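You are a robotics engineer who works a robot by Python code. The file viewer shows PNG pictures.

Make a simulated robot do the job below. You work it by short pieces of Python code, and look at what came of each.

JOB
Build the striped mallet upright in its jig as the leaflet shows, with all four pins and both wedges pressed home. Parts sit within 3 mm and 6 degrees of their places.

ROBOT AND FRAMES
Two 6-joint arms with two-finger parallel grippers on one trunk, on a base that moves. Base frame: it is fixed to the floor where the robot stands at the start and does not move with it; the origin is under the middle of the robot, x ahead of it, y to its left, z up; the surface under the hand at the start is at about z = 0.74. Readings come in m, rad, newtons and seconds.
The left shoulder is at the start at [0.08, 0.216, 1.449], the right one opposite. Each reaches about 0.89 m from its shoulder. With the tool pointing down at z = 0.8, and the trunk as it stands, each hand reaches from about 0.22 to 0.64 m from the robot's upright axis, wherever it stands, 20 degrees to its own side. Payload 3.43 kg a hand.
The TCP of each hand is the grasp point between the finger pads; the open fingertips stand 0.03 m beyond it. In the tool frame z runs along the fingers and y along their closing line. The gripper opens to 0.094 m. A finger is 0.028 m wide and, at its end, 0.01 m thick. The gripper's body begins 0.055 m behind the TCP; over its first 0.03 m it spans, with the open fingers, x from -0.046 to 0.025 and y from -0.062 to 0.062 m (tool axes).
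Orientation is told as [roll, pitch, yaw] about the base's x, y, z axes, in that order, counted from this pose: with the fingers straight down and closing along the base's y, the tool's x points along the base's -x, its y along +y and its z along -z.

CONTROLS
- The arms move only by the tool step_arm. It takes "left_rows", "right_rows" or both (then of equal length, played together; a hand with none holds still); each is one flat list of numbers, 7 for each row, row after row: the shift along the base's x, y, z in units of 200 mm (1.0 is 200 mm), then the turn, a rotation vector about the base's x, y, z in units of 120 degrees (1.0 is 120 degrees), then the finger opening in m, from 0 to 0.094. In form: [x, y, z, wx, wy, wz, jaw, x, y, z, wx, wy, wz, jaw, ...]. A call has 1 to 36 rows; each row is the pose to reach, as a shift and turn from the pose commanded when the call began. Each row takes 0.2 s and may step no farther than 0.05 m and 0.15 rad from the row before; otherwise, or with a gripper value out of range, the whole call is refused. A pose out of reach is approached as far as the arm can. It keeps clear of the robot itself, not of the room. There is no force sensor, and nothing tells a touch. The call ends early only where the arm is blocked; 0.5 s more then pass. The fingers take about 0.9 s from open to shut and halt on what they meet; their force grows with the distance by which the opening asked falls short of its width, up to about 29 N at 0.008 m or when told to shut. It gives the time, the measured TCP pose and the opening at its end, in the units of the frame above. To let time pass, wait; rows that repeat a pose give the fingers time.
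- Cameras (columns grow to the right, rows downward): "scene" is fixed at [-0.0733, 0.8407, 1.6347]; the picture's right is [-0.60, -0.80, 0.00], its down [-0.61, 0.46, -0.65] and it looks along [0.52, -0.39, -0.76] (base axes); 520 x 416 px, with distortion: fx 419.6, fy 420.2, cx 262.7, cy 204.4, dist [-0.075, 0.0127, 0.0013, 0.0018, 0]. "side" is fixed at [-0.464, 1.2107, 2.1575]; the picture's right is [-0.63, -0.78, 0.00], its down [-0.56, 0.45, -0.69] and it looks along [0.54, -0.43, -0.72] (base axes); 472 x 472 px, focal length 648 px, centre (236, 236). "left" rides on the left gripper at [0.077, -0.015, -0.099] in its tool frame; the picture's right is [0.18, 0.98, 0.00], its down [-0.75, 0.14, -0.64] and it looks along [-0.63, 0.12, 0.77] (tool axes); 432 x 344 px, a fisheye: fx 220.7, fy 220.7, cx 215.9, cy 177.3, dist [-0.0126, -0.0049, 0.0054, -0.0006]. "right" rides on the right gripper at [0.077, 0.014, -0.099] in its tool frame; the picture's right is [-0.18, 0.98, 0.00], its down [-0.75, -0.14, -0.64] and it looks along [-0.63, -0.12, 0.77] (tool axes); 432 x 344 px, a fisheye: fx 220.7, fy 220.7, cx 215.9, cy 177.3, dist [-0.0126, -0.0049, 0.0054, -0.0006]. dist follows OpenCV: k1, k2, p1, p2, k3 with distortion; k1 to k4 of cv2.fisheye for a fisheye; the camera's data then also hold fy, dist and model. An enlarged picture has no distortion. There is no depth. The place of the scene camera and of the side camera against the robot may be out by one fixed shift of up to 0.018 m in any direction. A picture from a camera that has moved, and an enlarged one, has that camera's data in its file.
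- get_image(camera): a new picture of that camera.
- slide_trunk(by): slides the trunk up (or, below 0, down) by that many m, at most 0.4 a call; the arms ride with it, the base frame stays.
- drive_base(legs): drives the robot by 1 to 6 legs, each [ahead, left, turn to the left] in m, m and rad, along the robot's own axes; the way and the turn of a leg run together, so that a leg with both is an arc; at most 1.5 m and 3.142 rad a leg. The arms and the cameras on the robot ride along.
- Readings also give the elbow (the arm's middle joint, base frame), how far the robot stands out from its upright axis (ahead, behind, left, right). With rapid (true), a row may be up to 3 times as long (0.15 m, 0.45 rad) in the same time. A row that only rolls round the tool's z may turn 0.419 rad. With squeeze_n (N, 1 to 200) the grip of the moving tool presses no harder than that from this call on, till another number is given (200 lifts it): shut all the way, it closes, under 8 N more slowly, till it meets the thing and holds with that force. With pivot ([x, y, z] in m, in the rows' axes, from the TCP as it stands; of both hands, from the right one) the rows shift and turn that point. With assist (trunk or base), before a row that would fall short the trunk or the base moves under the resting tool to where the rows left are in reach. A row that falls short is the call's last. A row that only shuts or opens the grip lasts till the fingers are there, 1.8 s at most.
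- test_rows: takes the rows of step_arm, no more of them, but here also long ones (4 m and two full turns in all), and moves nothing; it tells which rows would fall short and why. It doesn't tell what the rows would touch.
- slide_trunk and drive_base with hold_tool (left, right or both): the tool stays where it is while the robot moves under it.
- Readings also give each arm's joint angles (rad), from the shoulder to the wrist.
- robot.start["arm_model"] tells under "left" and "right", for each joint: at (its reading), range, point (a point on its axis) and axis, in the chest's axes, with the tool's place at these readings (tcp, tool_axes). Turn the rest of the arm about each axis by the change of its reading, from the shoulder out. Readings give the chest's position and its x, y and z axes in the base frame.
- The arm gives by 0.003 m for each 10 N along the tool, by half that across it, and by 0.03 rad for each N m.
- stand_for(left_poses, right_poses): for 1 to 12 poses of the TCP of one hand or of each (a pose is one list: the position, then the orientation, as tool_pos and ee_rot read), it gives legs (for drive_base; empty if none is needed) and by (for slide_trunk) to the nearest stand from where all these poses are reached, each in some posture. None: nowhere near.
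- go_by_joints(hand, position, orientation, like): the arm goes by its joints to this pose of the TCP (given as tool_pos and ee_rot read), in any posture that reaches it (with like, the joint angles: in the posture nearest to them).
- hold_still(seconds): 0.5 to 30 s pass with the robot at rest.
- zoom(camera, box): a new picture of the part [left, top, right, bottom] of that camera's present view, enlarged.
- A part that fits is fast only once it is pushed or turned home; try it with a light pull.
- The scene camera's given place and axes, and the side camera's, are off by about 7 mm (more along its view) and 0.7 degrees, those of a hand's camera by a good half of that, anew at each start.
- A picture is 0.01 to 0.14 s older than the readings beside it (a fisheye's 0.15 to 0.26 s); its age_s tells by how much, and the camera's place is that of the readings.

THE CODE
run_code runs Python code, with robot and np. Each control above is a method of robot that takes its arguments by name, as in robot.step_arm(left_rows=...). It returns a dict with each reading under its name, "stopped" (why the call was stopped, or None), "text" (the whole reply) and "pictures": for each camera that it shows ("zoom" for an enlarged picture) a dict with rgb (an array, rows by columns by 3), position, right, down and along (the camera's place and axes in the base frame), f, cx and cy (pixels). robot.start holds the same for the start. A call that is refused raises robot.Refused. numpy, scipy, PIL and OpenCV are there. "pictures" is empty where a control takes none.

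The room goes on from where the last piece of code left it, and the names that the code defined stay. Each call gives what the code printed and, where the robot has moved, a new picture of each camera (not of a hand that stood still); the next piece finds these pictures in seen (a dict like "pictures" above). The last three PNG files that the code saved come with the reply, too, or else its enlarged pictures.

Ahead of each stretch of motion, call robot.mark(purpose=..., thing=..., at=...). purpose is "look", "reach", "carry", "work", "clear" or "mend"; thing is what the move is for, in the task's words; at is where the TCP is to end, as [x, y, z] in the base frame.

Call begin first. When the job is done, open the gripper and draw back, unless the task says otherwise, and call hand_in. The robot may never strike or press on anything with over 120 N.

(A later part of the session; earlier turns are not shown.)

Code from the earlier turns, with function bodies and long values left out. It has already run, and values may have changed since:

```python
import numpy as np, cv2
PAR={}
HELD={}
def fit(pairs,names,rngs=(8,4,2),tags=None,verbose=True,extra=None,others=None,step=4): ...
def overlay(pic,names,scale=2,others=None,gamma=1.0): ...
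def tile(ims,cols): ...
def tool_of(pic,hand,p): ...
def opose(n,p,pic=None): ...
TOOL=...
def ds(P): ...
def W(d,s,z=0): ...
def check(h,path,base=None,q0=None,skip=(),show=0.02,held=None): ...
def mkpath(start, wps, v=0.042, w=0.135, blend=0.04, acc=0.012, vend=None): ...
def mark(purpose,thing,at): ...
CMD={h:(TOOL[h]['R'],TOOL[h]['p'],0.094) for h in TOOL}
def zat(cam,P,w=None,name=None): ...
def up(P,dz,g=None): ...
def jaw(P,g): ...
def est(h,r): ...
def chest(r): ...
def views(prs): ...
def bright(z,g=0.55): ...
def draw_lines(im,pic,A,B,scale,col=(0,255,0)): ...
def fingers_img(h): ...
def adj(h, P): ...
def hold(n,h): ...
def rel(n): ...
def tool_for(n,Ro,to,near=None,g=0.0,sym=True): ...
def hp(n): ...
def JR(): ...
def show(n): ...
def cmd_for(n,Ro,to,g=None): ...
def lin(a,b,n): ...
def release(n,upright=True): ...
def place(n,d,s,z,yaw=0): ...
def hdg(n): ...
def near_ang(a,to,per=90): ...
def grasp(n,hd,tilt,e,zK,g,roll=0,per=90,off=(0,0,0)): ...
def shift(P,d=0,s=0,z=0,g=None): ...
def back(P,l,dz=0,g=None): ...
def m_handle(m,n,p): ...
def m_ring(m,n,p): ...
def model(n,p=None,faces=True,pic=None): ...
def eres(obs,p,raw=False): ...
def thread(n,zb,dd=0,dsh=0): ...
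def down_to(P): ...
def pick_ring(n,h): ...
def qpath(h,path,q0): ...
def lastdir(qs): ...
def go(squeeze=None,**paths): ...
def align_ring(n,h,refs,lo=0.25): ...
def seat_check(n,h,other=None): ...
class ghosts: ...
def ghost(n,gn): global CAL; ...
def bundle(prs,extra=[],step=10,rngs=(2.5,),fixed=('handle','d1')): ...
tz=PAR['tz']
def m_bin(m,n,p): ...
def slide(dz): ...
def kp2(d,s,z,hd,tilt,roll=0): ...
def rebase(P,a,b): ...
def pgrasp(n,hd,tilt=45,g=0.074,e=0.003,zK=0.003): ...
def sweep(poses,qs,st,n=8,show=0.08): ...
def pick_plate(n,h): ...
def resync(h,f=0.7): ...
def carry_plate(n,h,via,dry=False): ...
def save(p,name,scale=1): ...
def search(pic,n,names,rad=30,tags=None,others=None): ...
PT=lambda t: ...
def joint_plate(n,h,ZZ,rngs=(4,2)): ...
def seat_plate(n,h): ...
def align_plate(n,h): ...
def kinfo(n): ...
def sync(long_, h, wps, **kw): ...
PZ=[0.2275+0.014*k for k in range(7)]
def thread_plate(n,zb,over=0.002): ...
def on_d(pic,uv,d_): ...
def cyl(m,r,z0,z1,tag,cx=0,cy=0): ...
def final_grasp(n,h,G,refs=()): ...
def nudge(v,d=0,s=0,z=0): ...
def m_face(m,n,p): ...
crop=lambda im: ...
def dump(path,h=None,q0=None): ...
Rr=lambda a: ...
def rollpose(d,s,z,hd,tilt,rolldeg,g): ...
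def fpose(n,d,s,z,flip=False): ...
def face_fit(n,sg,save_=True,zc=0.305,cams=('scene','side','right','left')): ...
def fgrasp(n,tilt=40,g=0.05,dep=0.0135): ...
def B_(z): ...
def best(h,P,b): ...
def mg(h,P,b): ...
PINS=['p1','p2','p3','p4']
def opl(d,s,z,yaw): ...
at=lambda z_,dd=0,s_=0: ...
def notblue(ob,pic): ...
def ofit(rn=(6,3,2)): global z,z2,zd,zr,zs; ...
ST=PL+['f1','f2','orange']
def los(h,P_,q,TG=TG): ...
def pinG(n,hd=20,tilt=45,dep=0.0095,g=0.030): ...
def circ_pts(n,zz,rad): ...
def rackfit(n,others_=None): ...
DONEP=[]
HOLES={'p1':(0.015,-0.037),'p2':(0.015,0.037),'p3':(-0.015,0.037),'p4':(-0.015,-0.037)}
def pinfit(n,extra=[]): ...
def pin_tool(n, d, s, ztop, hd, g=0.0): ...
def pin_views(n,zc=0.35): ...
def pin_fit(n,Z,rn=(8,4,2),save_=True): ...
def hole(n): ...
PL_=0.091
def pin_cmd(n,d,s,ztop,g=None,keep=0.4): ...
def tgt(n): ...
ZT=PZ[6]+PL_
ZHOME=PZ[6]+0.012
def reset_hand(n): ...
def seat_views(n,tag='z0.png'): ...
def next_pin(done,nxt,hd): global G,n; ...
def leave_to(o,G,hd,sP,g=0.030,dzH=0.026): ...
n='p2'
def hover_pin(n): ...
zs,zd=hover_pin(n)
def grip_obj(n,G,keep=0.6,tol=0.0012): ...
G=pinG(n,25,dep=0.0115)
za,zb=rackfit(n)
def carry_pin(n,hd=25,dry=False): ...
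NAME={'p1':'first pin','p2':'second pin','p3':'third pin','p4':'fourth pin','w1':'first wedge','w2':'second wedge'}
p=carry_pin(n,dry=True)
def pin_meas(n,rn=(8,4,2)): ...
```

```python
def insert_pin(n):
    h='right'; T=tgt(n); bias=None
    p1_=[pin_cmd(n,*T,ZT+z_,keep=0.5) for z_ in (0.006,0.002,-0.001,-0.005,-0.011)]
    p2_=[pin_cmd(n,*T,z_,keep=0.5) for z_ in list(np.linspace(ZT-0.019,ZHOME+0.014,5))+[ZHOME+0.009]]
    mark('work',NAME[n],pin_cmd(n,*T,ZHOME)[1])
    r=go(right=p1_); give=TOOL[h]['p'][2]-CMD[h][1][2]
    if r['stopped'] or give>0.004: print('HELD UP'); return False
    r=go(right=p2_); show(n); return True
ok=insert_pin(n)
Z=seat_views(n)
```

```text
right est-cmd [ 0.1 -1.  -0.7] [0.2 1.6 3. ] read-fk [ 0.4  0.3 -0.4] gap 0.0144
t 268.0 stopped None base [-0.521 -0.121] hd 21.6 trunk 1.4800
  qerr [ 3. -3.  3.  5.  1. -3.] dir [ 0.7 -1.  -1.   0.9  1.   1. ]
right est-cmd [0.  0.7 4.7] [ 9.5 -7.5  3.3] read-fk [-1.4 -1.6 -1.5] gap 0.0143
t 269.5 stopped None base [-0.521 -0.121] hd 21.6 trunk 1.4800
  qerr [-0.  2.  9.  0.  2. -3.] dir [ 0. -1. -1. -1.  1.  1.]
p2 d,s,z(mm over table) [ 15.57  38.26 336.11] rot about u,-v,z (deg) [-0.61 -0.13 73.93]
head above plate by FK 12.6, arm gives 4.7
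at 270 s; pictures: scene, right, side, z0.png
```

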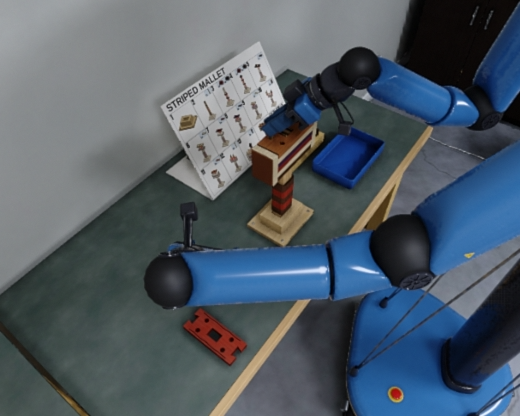

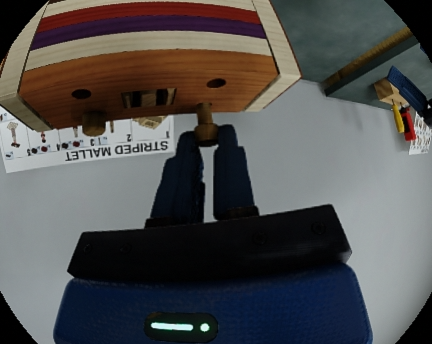

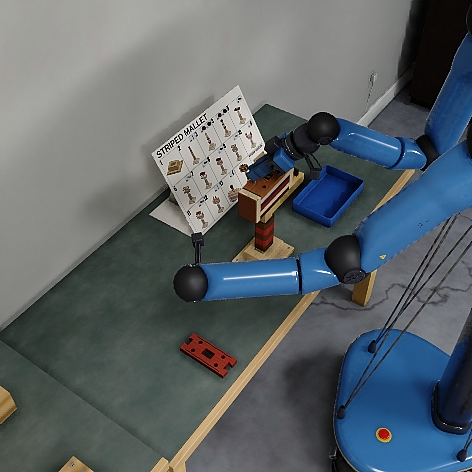

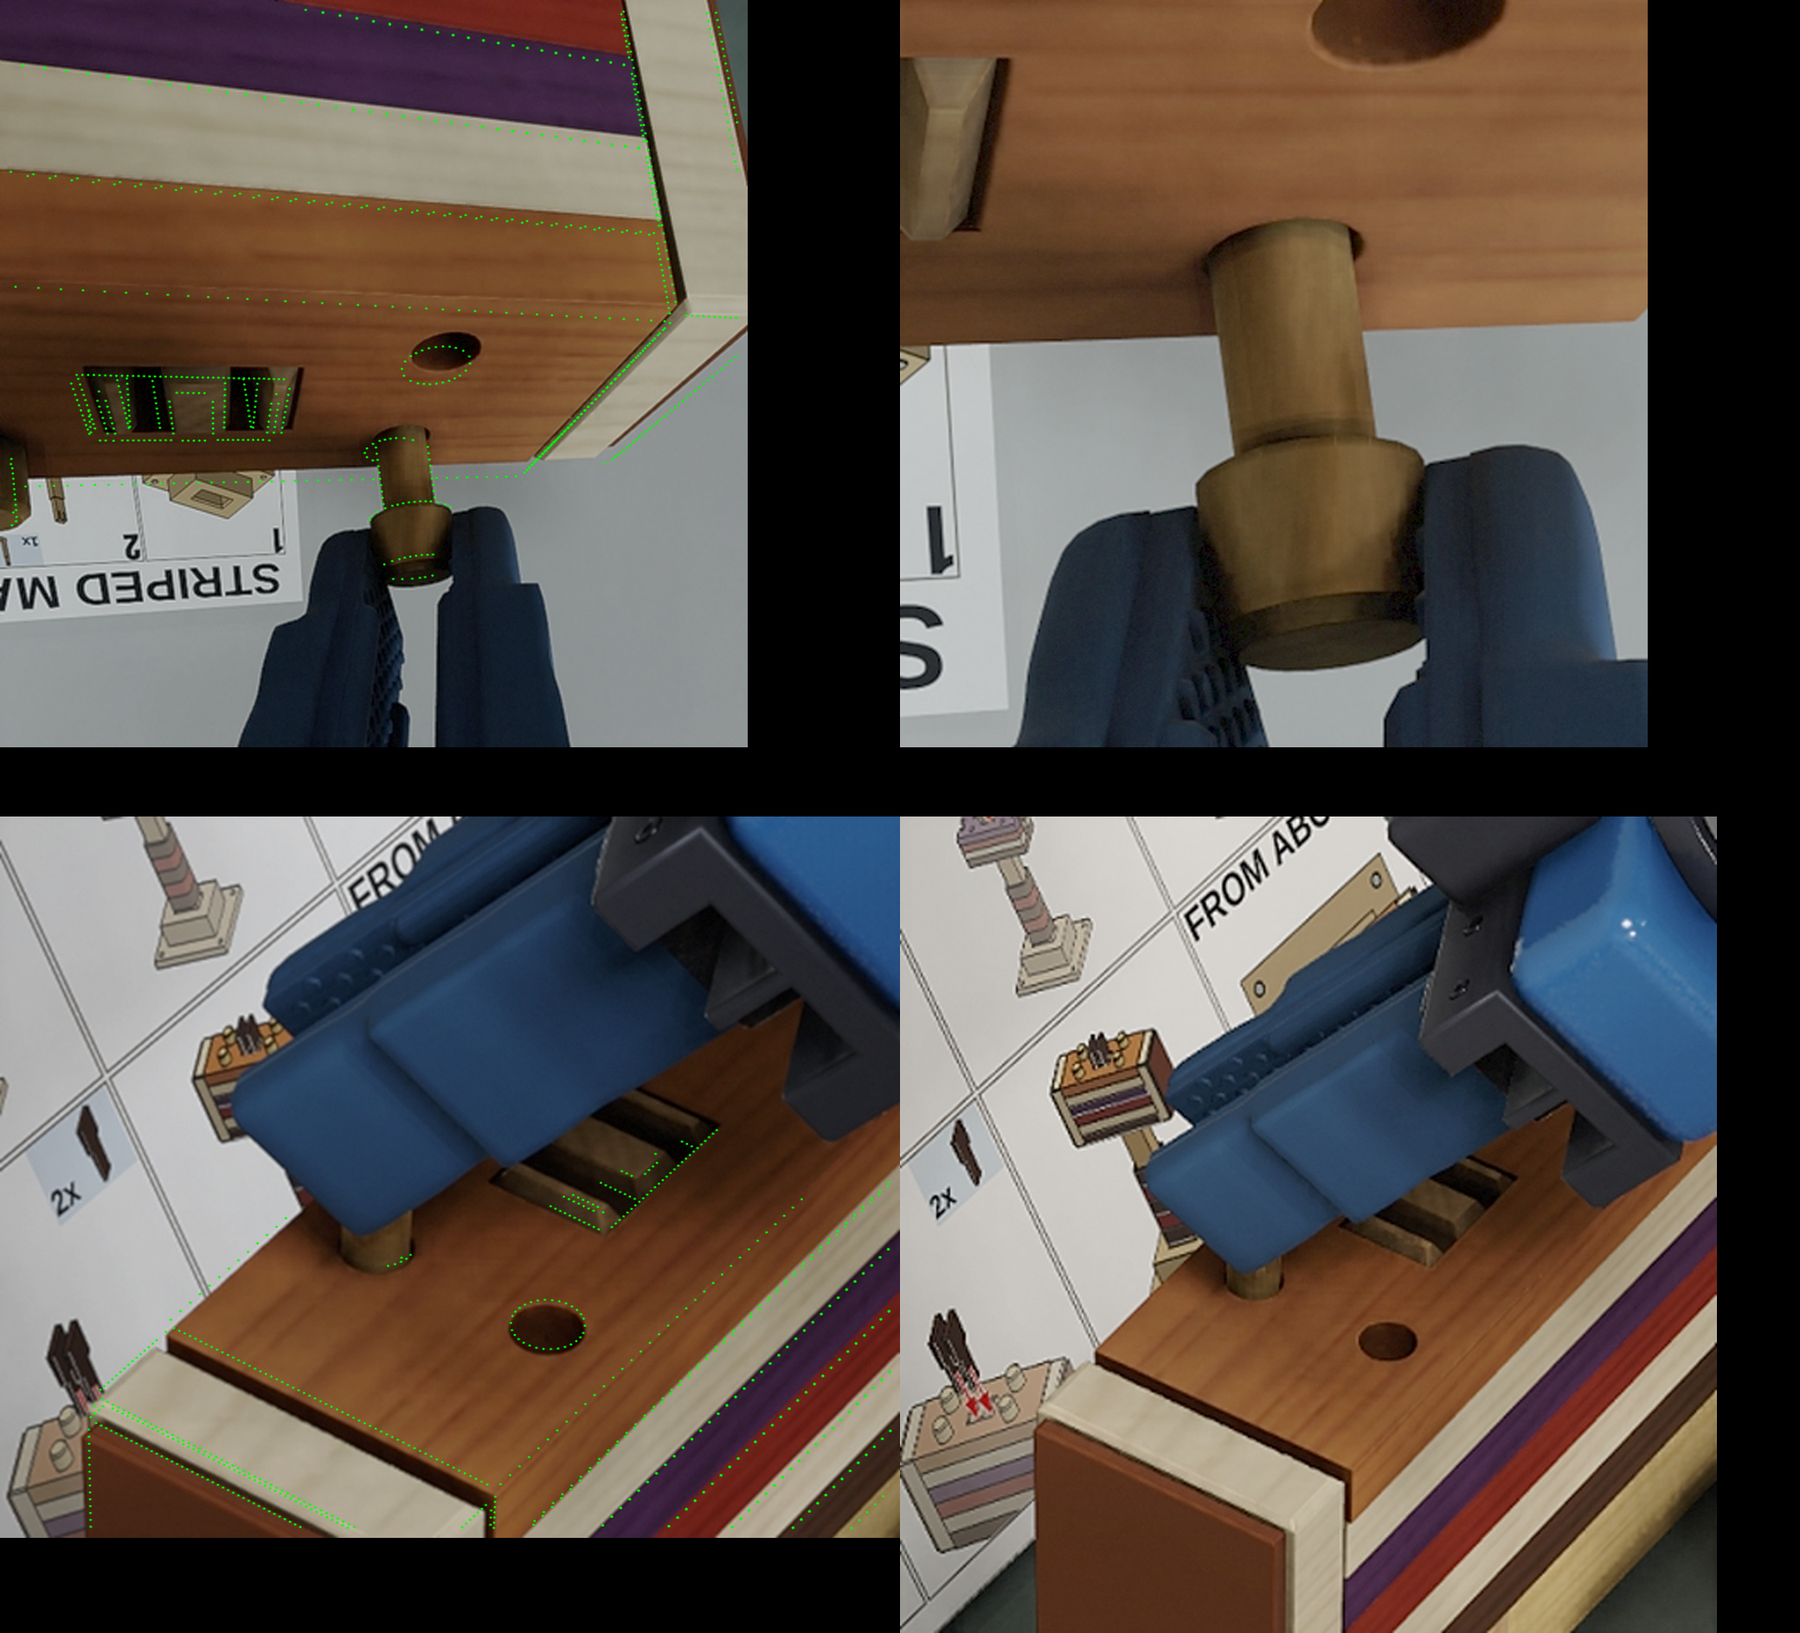

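```python
def above(n): return opose(n,PAR)[1][2]-tz-ZHOME
def give(): return TOOL['right']['p'][2]-CMD['right'][1][2]
def press(dz,hold_=1):
    c=CMD['right']; k=int(np.ceil(dz/0.0028)); return go(right=[up(c,-dz*(i+1)/k) for i in range(k)]+[up(c,-dz)]*hold_)
r=press(0.006,0); print('above %.1f give %.1f'%(above(n)*1000,give()*1000))
if give()<0.0075:
    r=press(above(n)+0.0018+(0.0082-give()),2); print('above %.1f give %.1f'%(above(n)*1000,give()*1000))
Z=seat_views(n)
```

```text
right est-cmd [-1.2  0.6  6.2] [  8.2 -10.3   2. ] read-fk [-1.5 -0.4 -1.5] gap 0.0143
t 270.4 stopped None base [-0.521 -0.121] hd 21.6 trunk 1.4800
  qerr [-4.  1. 15. -6. -4. -2.] dir [ 0.  -1.  -1.  -0.3  1.   1. ]
above 8.1 give 6.2
right est-cmd [-0.6  1.2  7.2] [  9.3 -13.3   2.8] read-fk [-0.4  0.1  0.1] gap 0.0144
t 271.9 stopped None base [-0.521 -0.121] hd 21.6 trunk 1.4800
  qerr [-4.  1. 15. -6. -2. -3.] dir [ 0.  -1.  -1.  -0.7  1.   1. ]
above -2.7 give 7.2
head above plate by FK -2.7, arm gives 7.2
at 272 s; pictures: scene, right, side, z0.png
```

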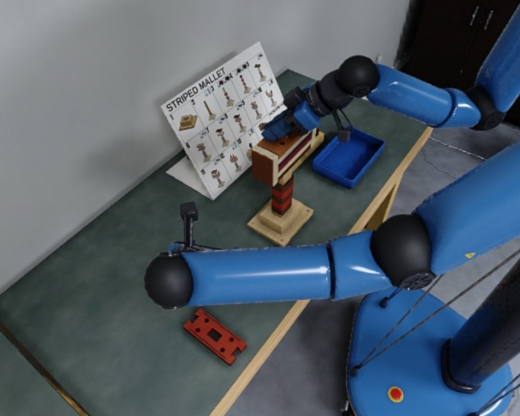

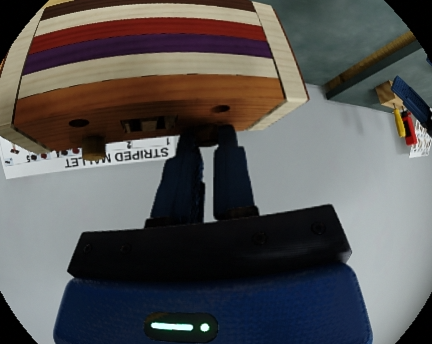

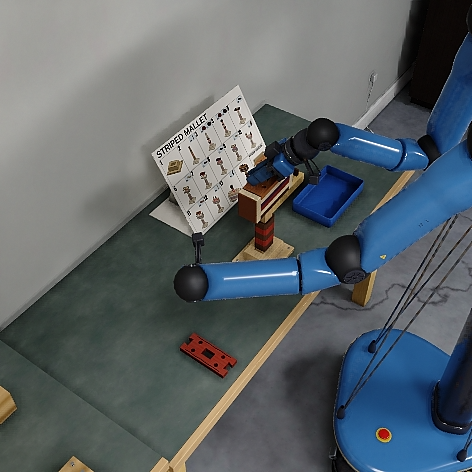

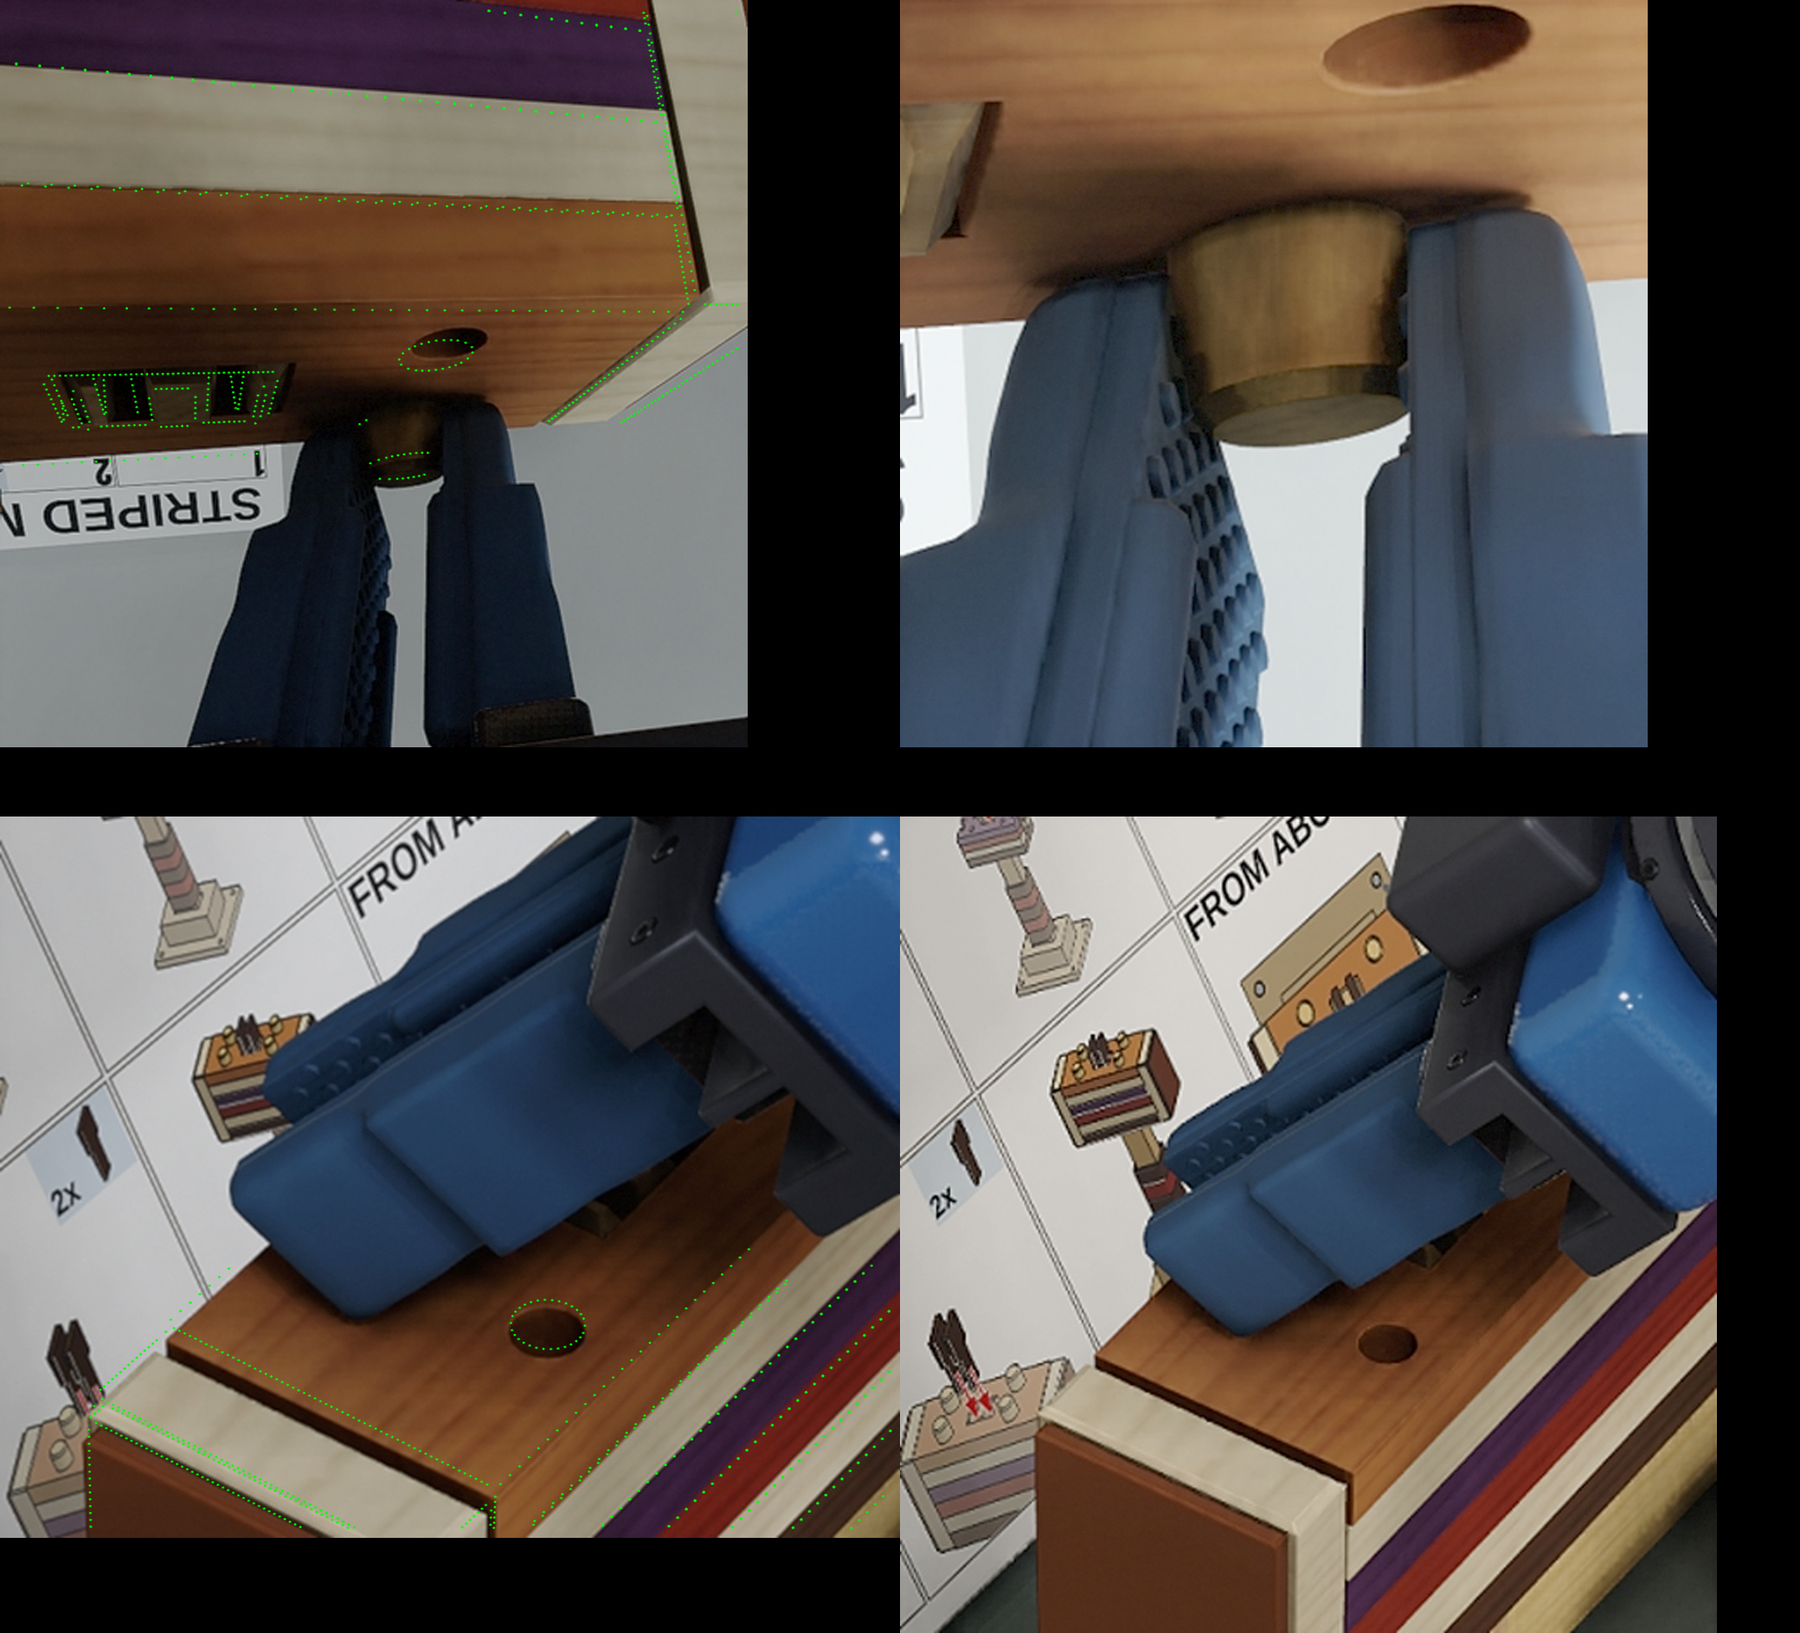

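```python
r=press(0.002,1); print('above %.1f give %.1f'%(above(n)*1000,give()*1000))
zA=zat('right',W(*HOLES[n],tz+PZ[6]+0.008),72)
def pull(n,extra=0.0013):
    c=CMD['right']; dz=give()-above(n)+extra
    r=go(right=[up(c,dz*0.45),up(c,dz*0.8),up(c,dz),up(c,dz),up(c,dz)]); print('pull %.1f: above %.1f give %.1f'%(dz*1000,above(n)*1000,give()*1000)); return r
r=pull(n)
Z=seat_views(n)
```

```text
right est-cmd [-1.   0.9  8.9] [ 13.4 -15.2   2.7] read-fk [-2.1  0.1  0.4] gap 0.0143
t 272.4 stopped None base [-0.521 -0.121] hd 21.6 trunk 1.4800
  qerr [-4. -0. 20. -7. -1. -2.] dir [ 0.  -0.4 -1.  -0.1  1.   0.4]
above -3.0 give 8.9
right est-cmd [ 0.3 -0.4 -0.1] [-0.9  4.6  2.9] read-fk [1.7 0.7 0.8] gap 0.0143
t 273.5 stopped None base [-0.521 -0.121] hd 21.6 trunk 1.4800
  qerr [ 3. -1.  2.  6. -3. -4.] dir [-0.   1.   1.   0.8 -1.  -1. ]
pull 13.2: above 1.0 give -0.1
head above plate by FK 1.0, arm gives -0.1
at 274 s; pictures: scene, side, z0.png
```

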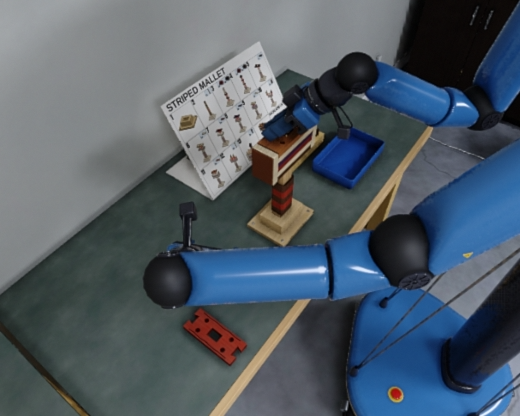

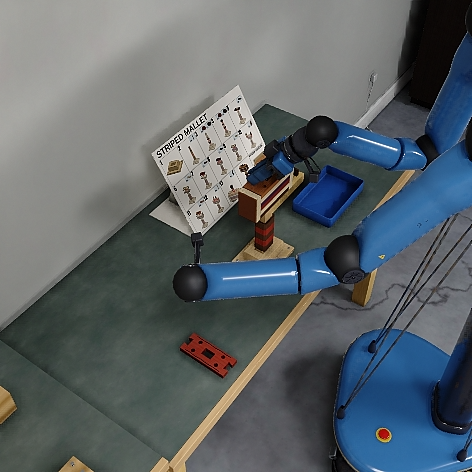

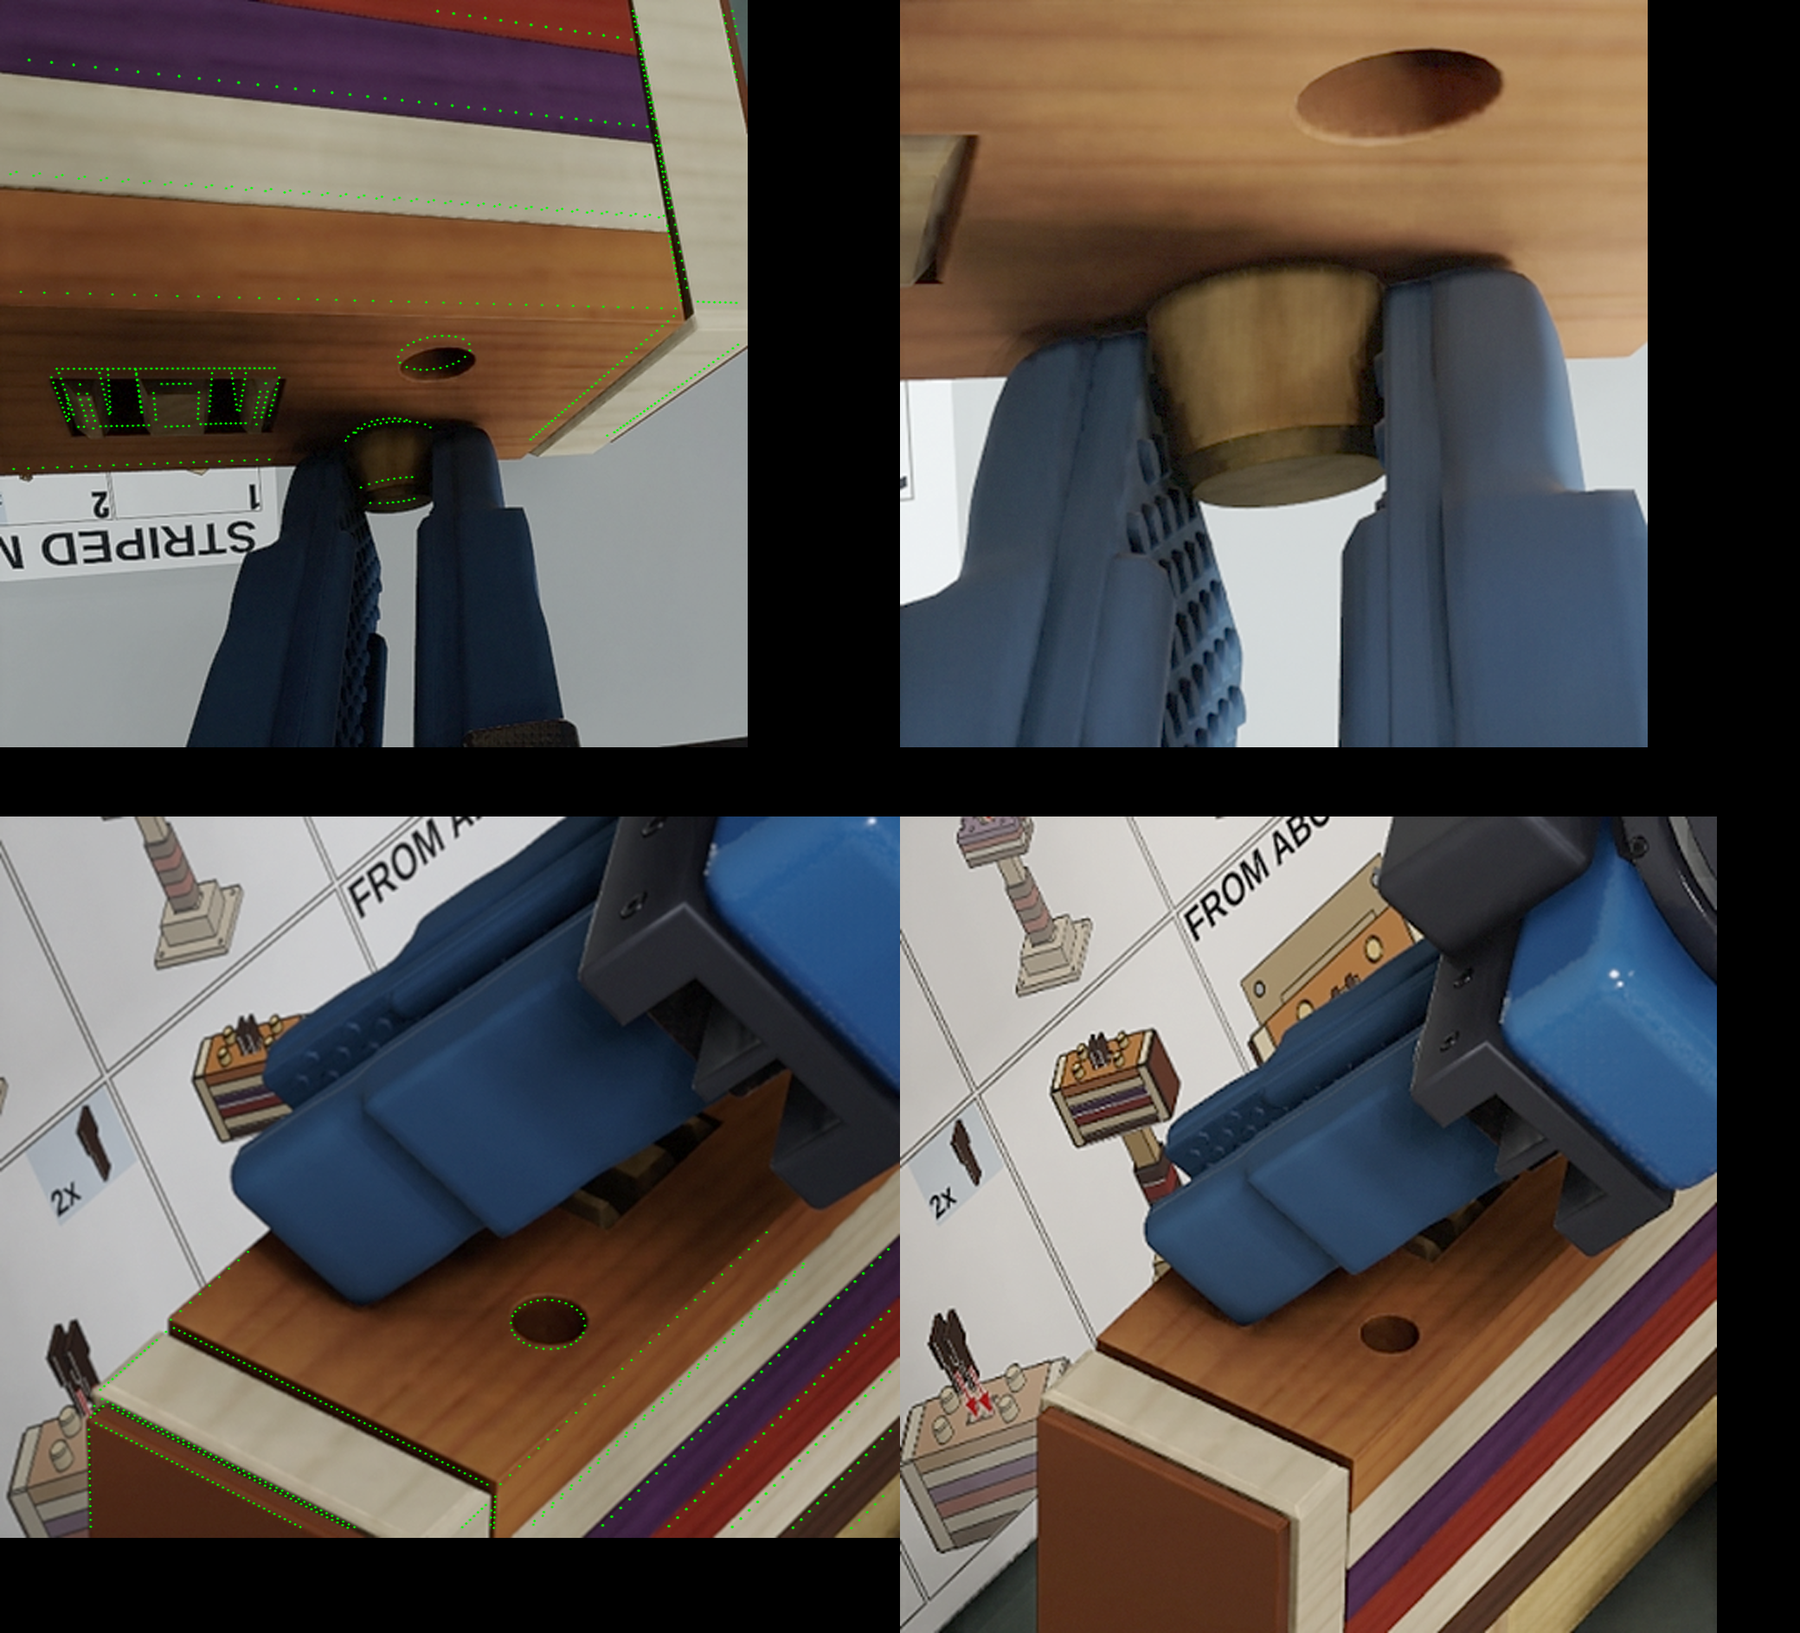

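```python
def leave_pin(done,G,hd,sP,nm,g=0.030,dzH=0.026):
    c=CMD['right']; o=up(c,-0.001,0.030)
    HELD.clear(); place(done,*HOLES[done],ZHOME); DONEP.append(done)
    p,HV=leave_to(o,G,hd,sP,g,dzH); return o,p,HV
G=pinG('p3',25,dep=0.0115)
o,p,HV=leave_pin('p2',G,25,-0.22,'third pin'); print([np.round(ds(x[1]),3).tolist() for x in p[:7]])
mark('clear','second pin',o[1]); r=go(right=[o])
mark('reach','third pin',HV[1]); r=go(right=p+[p[-1]]*2)
n='p3'; zs,zd=hover_pin(n)
```

```text
right rows 16 unreach [] margin 0.29  dq 0.14 | p2:tip 4@0, orange:tip 7@0, f1:tip 8@0, handle2:tip 15@0, p3:tip 16@15, p4:tip 20@15, cream2:tip 21@0, p1:tip 25@4, f2:tip 34@7
[[0.005, 0.032, 1.091], [0.005, 0.032, 1.101], [0.004, 0.026, 1.111], [0.007, -0.001, 1.118], [0.012, -0.039, 1.119], [0.017, -0.077, 1.12], [0.023, -0.116, 1.121]]
right est-cmd [0.2 0.8 3. ] [2.2 4.3 3.6] read-fk [ 0.3  0.3 -1.7] gap 0.0301
t 274.6 stopped None base [-0.521 -0.121] hd 21.6 trunk 1.4800
  qerr [ 3.  4.  7.  9. -9. -6.] dir [ 0.  -0.2 -0.5 -0.1  0.8  0.2]
right est-cmd [-0.4  0.1 -0.3] [-3.6  0.6  4.1] read-fk [ 1.2 -0.6 -2.9] gap 0.0301
t 278.3 stopped None base [-0.521 -0.121] hd 21.6 trunk 1.4800
  qerr [-1. -1.  4. -4. -5.  0.] dir [-1.  1. -1.  1.  1. -1.]
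right115.t0=-1.38(0.08) right115.t1=0.13(0.06) right115.t2=1.93(0.04) right115.r0=-2.07(0.54) right115.r1=-3.03(0.59) right115.r2=-3.08(0.67)
right/rack 89/89 med 0.25; right/p3 117/117 med 0.33; right/p4 124/125 med 0.52; right/p3 133/154 med 0.62
K rel pin top: fwd -1.2 side 0.9 z 16.1
p3 d,s,z(mm over table) [  99.64 -219.29   97.35] rot about u,-v,z (deg) [ 0.01  0.62 73.99]
at 278 s; pictures: scene, right, side, z0.png
```

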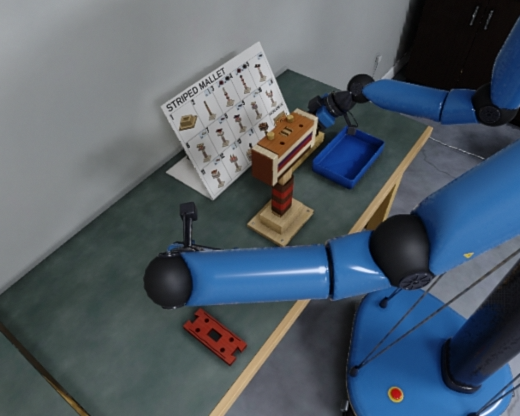

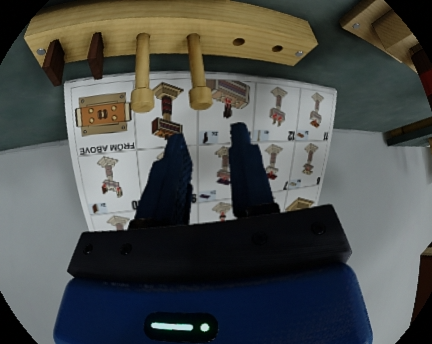

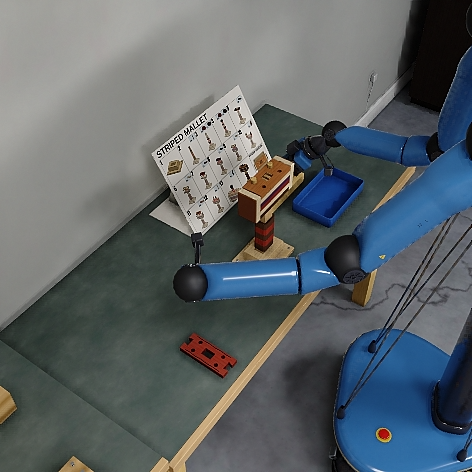

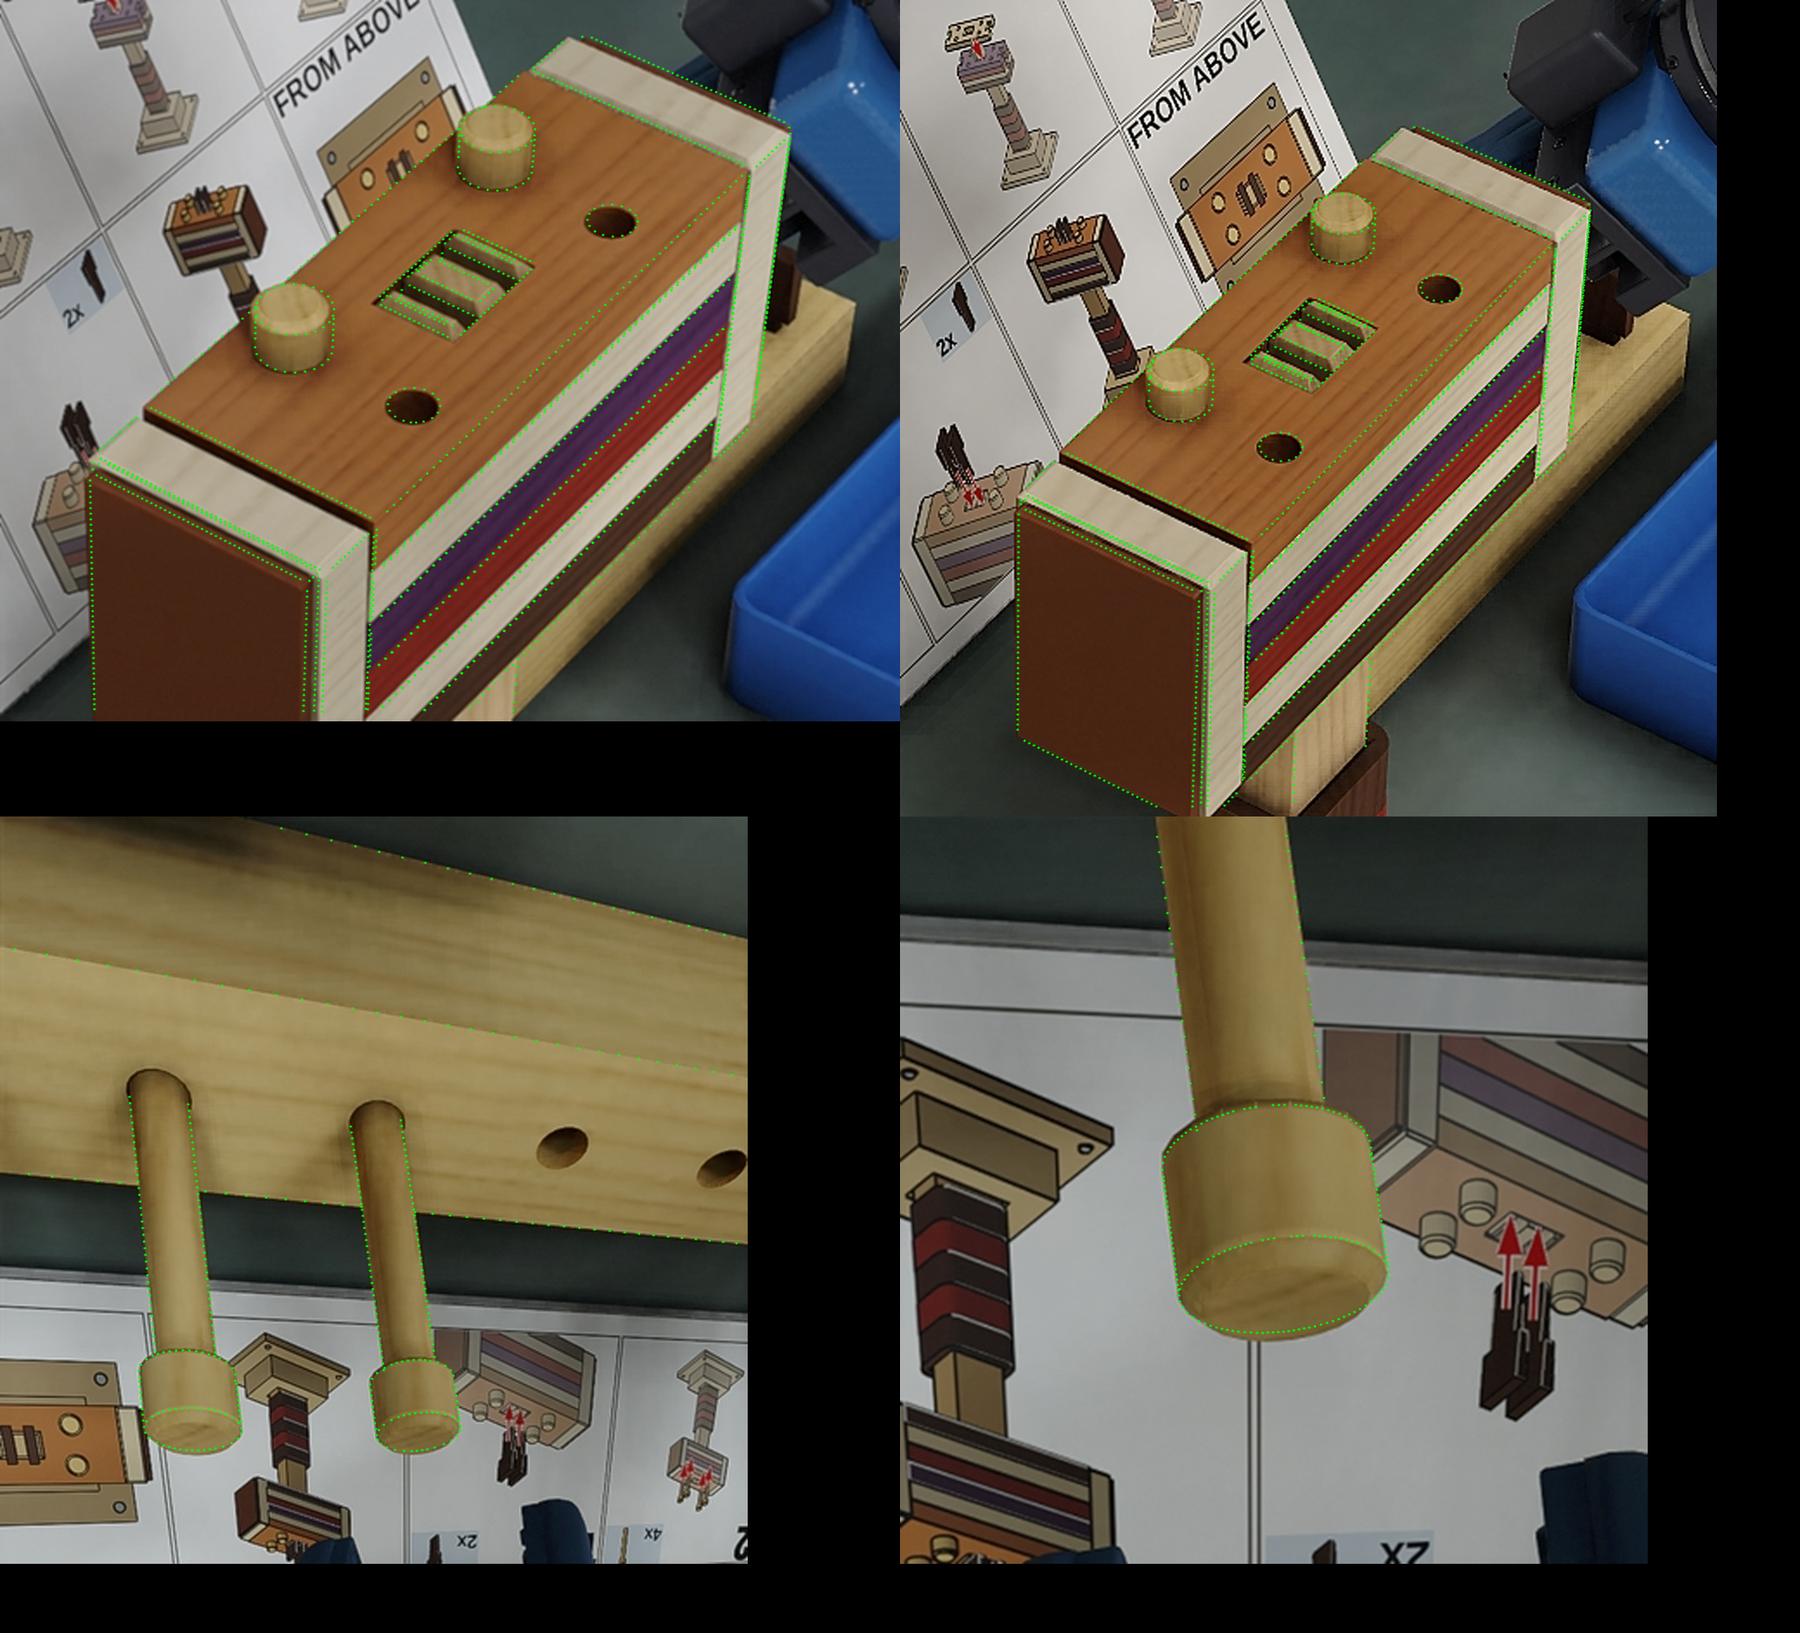

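```python
B0=np.array([-0.0006,-0.0004,0.0005])
def grip_obj(n,G,keep=0.75,tol=0.0015):
    h='right'; T=tool_of({'tool':TOOL},h,PAR)[1]-CMD[h][1]
    G2=(G[0],G[1]-keep*T,G[2]); pg=mkpath(CMD[h],[G2],vend=(0.008,0.005))
    go(right=pg); err=TOOL[h]['p']+B0-G[1]; print('grasp err',np.round(err*1000,1))
    if np.linalg.norm(err)>tol:
        c=CMD[h]; G3=(c[0],c[1]-0.7*err,c[2]); return go(right=[G3,jaw(G3,0.0)])
    return go(right=[jaw(CMD[h],0.0)])
G=pinG(n,25,dep=0.0113)
mark('reach',NAME[n],G[1])
r=grip_obj(n,G)
za,zb=rackfit(n)
save(tile([overlay(z_,[x for x in PINS if x not in DONEP]+['rack'],2,gamma=0.7) for z_ in (za,zb)],2),'z0.png')
p=carry_pin(n,dry=True); print([np.round(ds(x[1]+x[0]@rel(n)[1])-[0,0,tz+PL_],3).tolist() for x in p])
```

```text
right est-cmd [-1.7  0.3  0.3] [-3.5  1.4  5.4] read-fk [ 0.6 -1.2 -0.7] gap 0.0301
t 279.4 stopped None base [-0.521 -0.121] hd 21.6 trunk 1.4800
  qerr [-3. -4.  8. -6. -6.  3.] dir [ 0.4  1.  -1.   1.   1.  -1. ]
grasp err [-1.  -0.2 -0.4]
right est-cmd [-0.8  0.5  0.5] [-3.2  0.1  4.7] read-fk [-0.  -1.2 -1.1] gap 0.0145
t 280.2 stopped None base [-0.521 -0.121] hd 21.6 trunk 1.4800
  qerr [-3. -2.  6. -6. -4.  3.] dir [-0.  0. -0. -0.  0.  0.]
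right117.t0=-0.16(0.07) right117.t1=-0.45(0.05) right117.t2=0.43(0.03) right117.r0=-1.79(0.51) right117.r1=2.46(0.65) right117.r2=-0.60(0.82)
right/rack 59/59 med 0.60; right/p3 106/108 med 0.24; right/p4 142/143 med 0.39; right/p3 76/81 med 0.38
K rel pin top: fwd 0.0 side -0.4 z -11.6
right rows 18 unreach [] margin 0.20  dq 0.14 | rack:held -13@0, orange:held 10@17, p2:held 12@17, table:held 13@0, p4:fing 15@0, handle2:held 15@17, f1:held 16@17, p1:held 19@13
[[0.101, -0.22, 0.009], [0.101, -0.22, 0.019], [0.101, -0.22, 0.033], [0.101, -0.219, 0.048], [0.097, -0.217, 0.082], [0.091, -0.213, 0.121], [0.085, -0.208, 0.16], [0.078, -0.194, 0.196], [0.07, -0.178, 0.232], [0.063, -0.163, 0.268], [0.056, -0.148, 0.304], [0.047, -0.127, 0.334], [0.032, -0.09, 0.336], [0.017, -0.053, 0.338], [0.003, -0.016, 0.339], [-0.011, 0.02, 0.339], [-0.015, 0.037, 0.324], [-0.015, 0.037, 0.318]]
at 280 s; pictures: scene, right, side, z0.png
```

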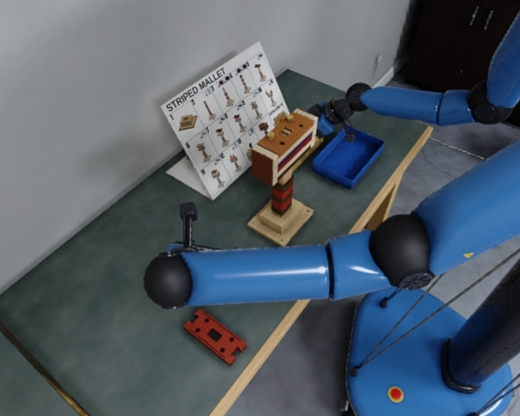

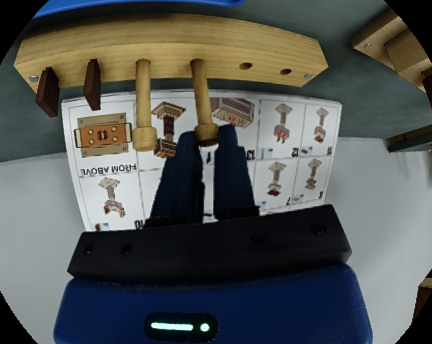

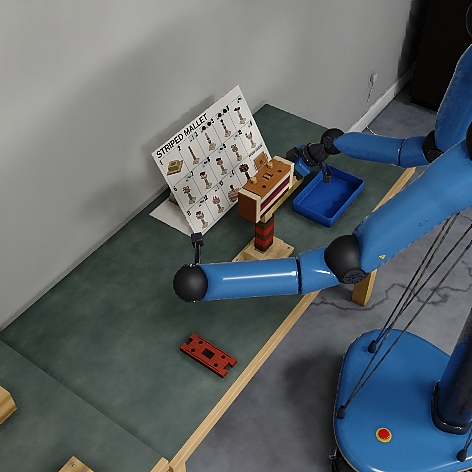

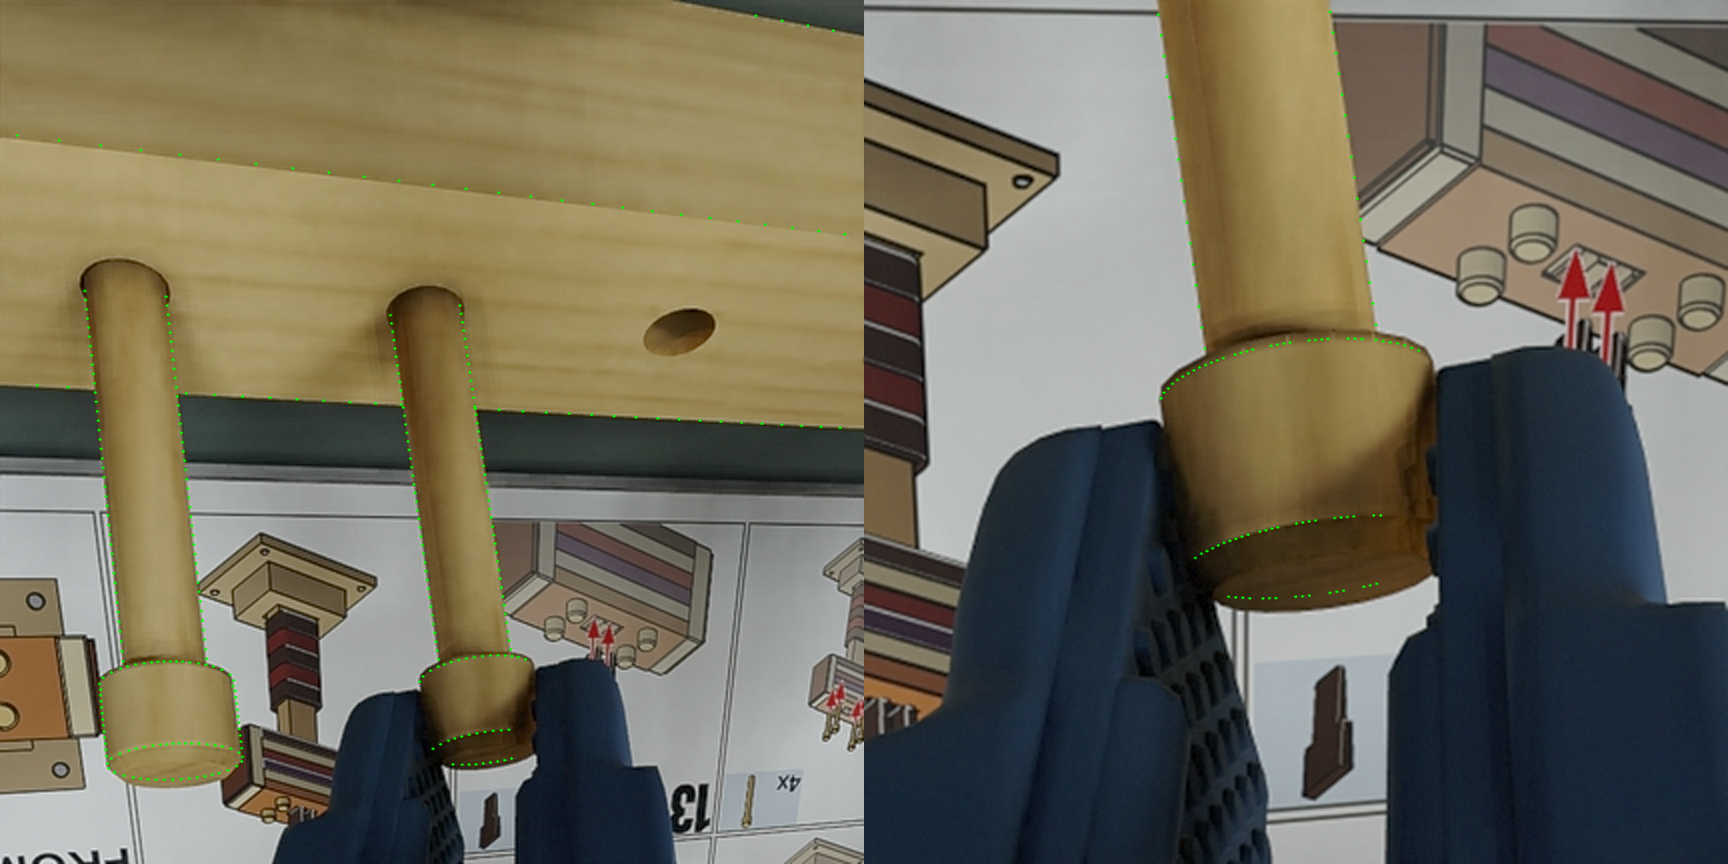

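```python
carry_pin(n)
Z=pin_meas(n)
```

```text
right rows 18 unreach [] margin 0.20  dq 0.14 | rack:held -13@0, orange:held 10@17, p2:held 12@17, table:held 13@0, p4:fing 15@0, handle2:held 15@17, f1:held 16@17, p1:held 19@13
right est-cmd [-2.2  0.7  1.7] [-0.1 -2.2  2.2] read-fk [ 0.5 -1.8 -0.4] gap 0.0145
t 284.3 stopped None base [-0.521 -0.121] hd 21.6 trunk 1.4800
  qerr [-8.  3.  3. -5. -5.  1.] dir [-1. -1. -1. -1.  1.  1.]
p3 d,s,z(mm over table) [-16.91  38.24 411.25] rot about u,-v,z (deg) [-0.08  0.11 73.88]
orange d,s,z(mm over table) [  0.33   0.31 297.5 ] rot about u,-v,z (deg) [0. 0. 0.]
p3 d,s,z(mm over table) [-17.69  37.76 411.78] rot about u,-v,z (deg) [-0.04  0.14 73.83]
p3 d,s,z(mm over table) [-16.99  37.92 411.32] rot about u,-v,z (deg) [-0.38 -0.28 73.79]
tip - hole (d,s) mm [-2.12  1.29] tip above plate 8.8  top - hole [-2.32  0.61]
K depth below top 11.4
at 284 s; pictures: scene, right, side, z0.png
```

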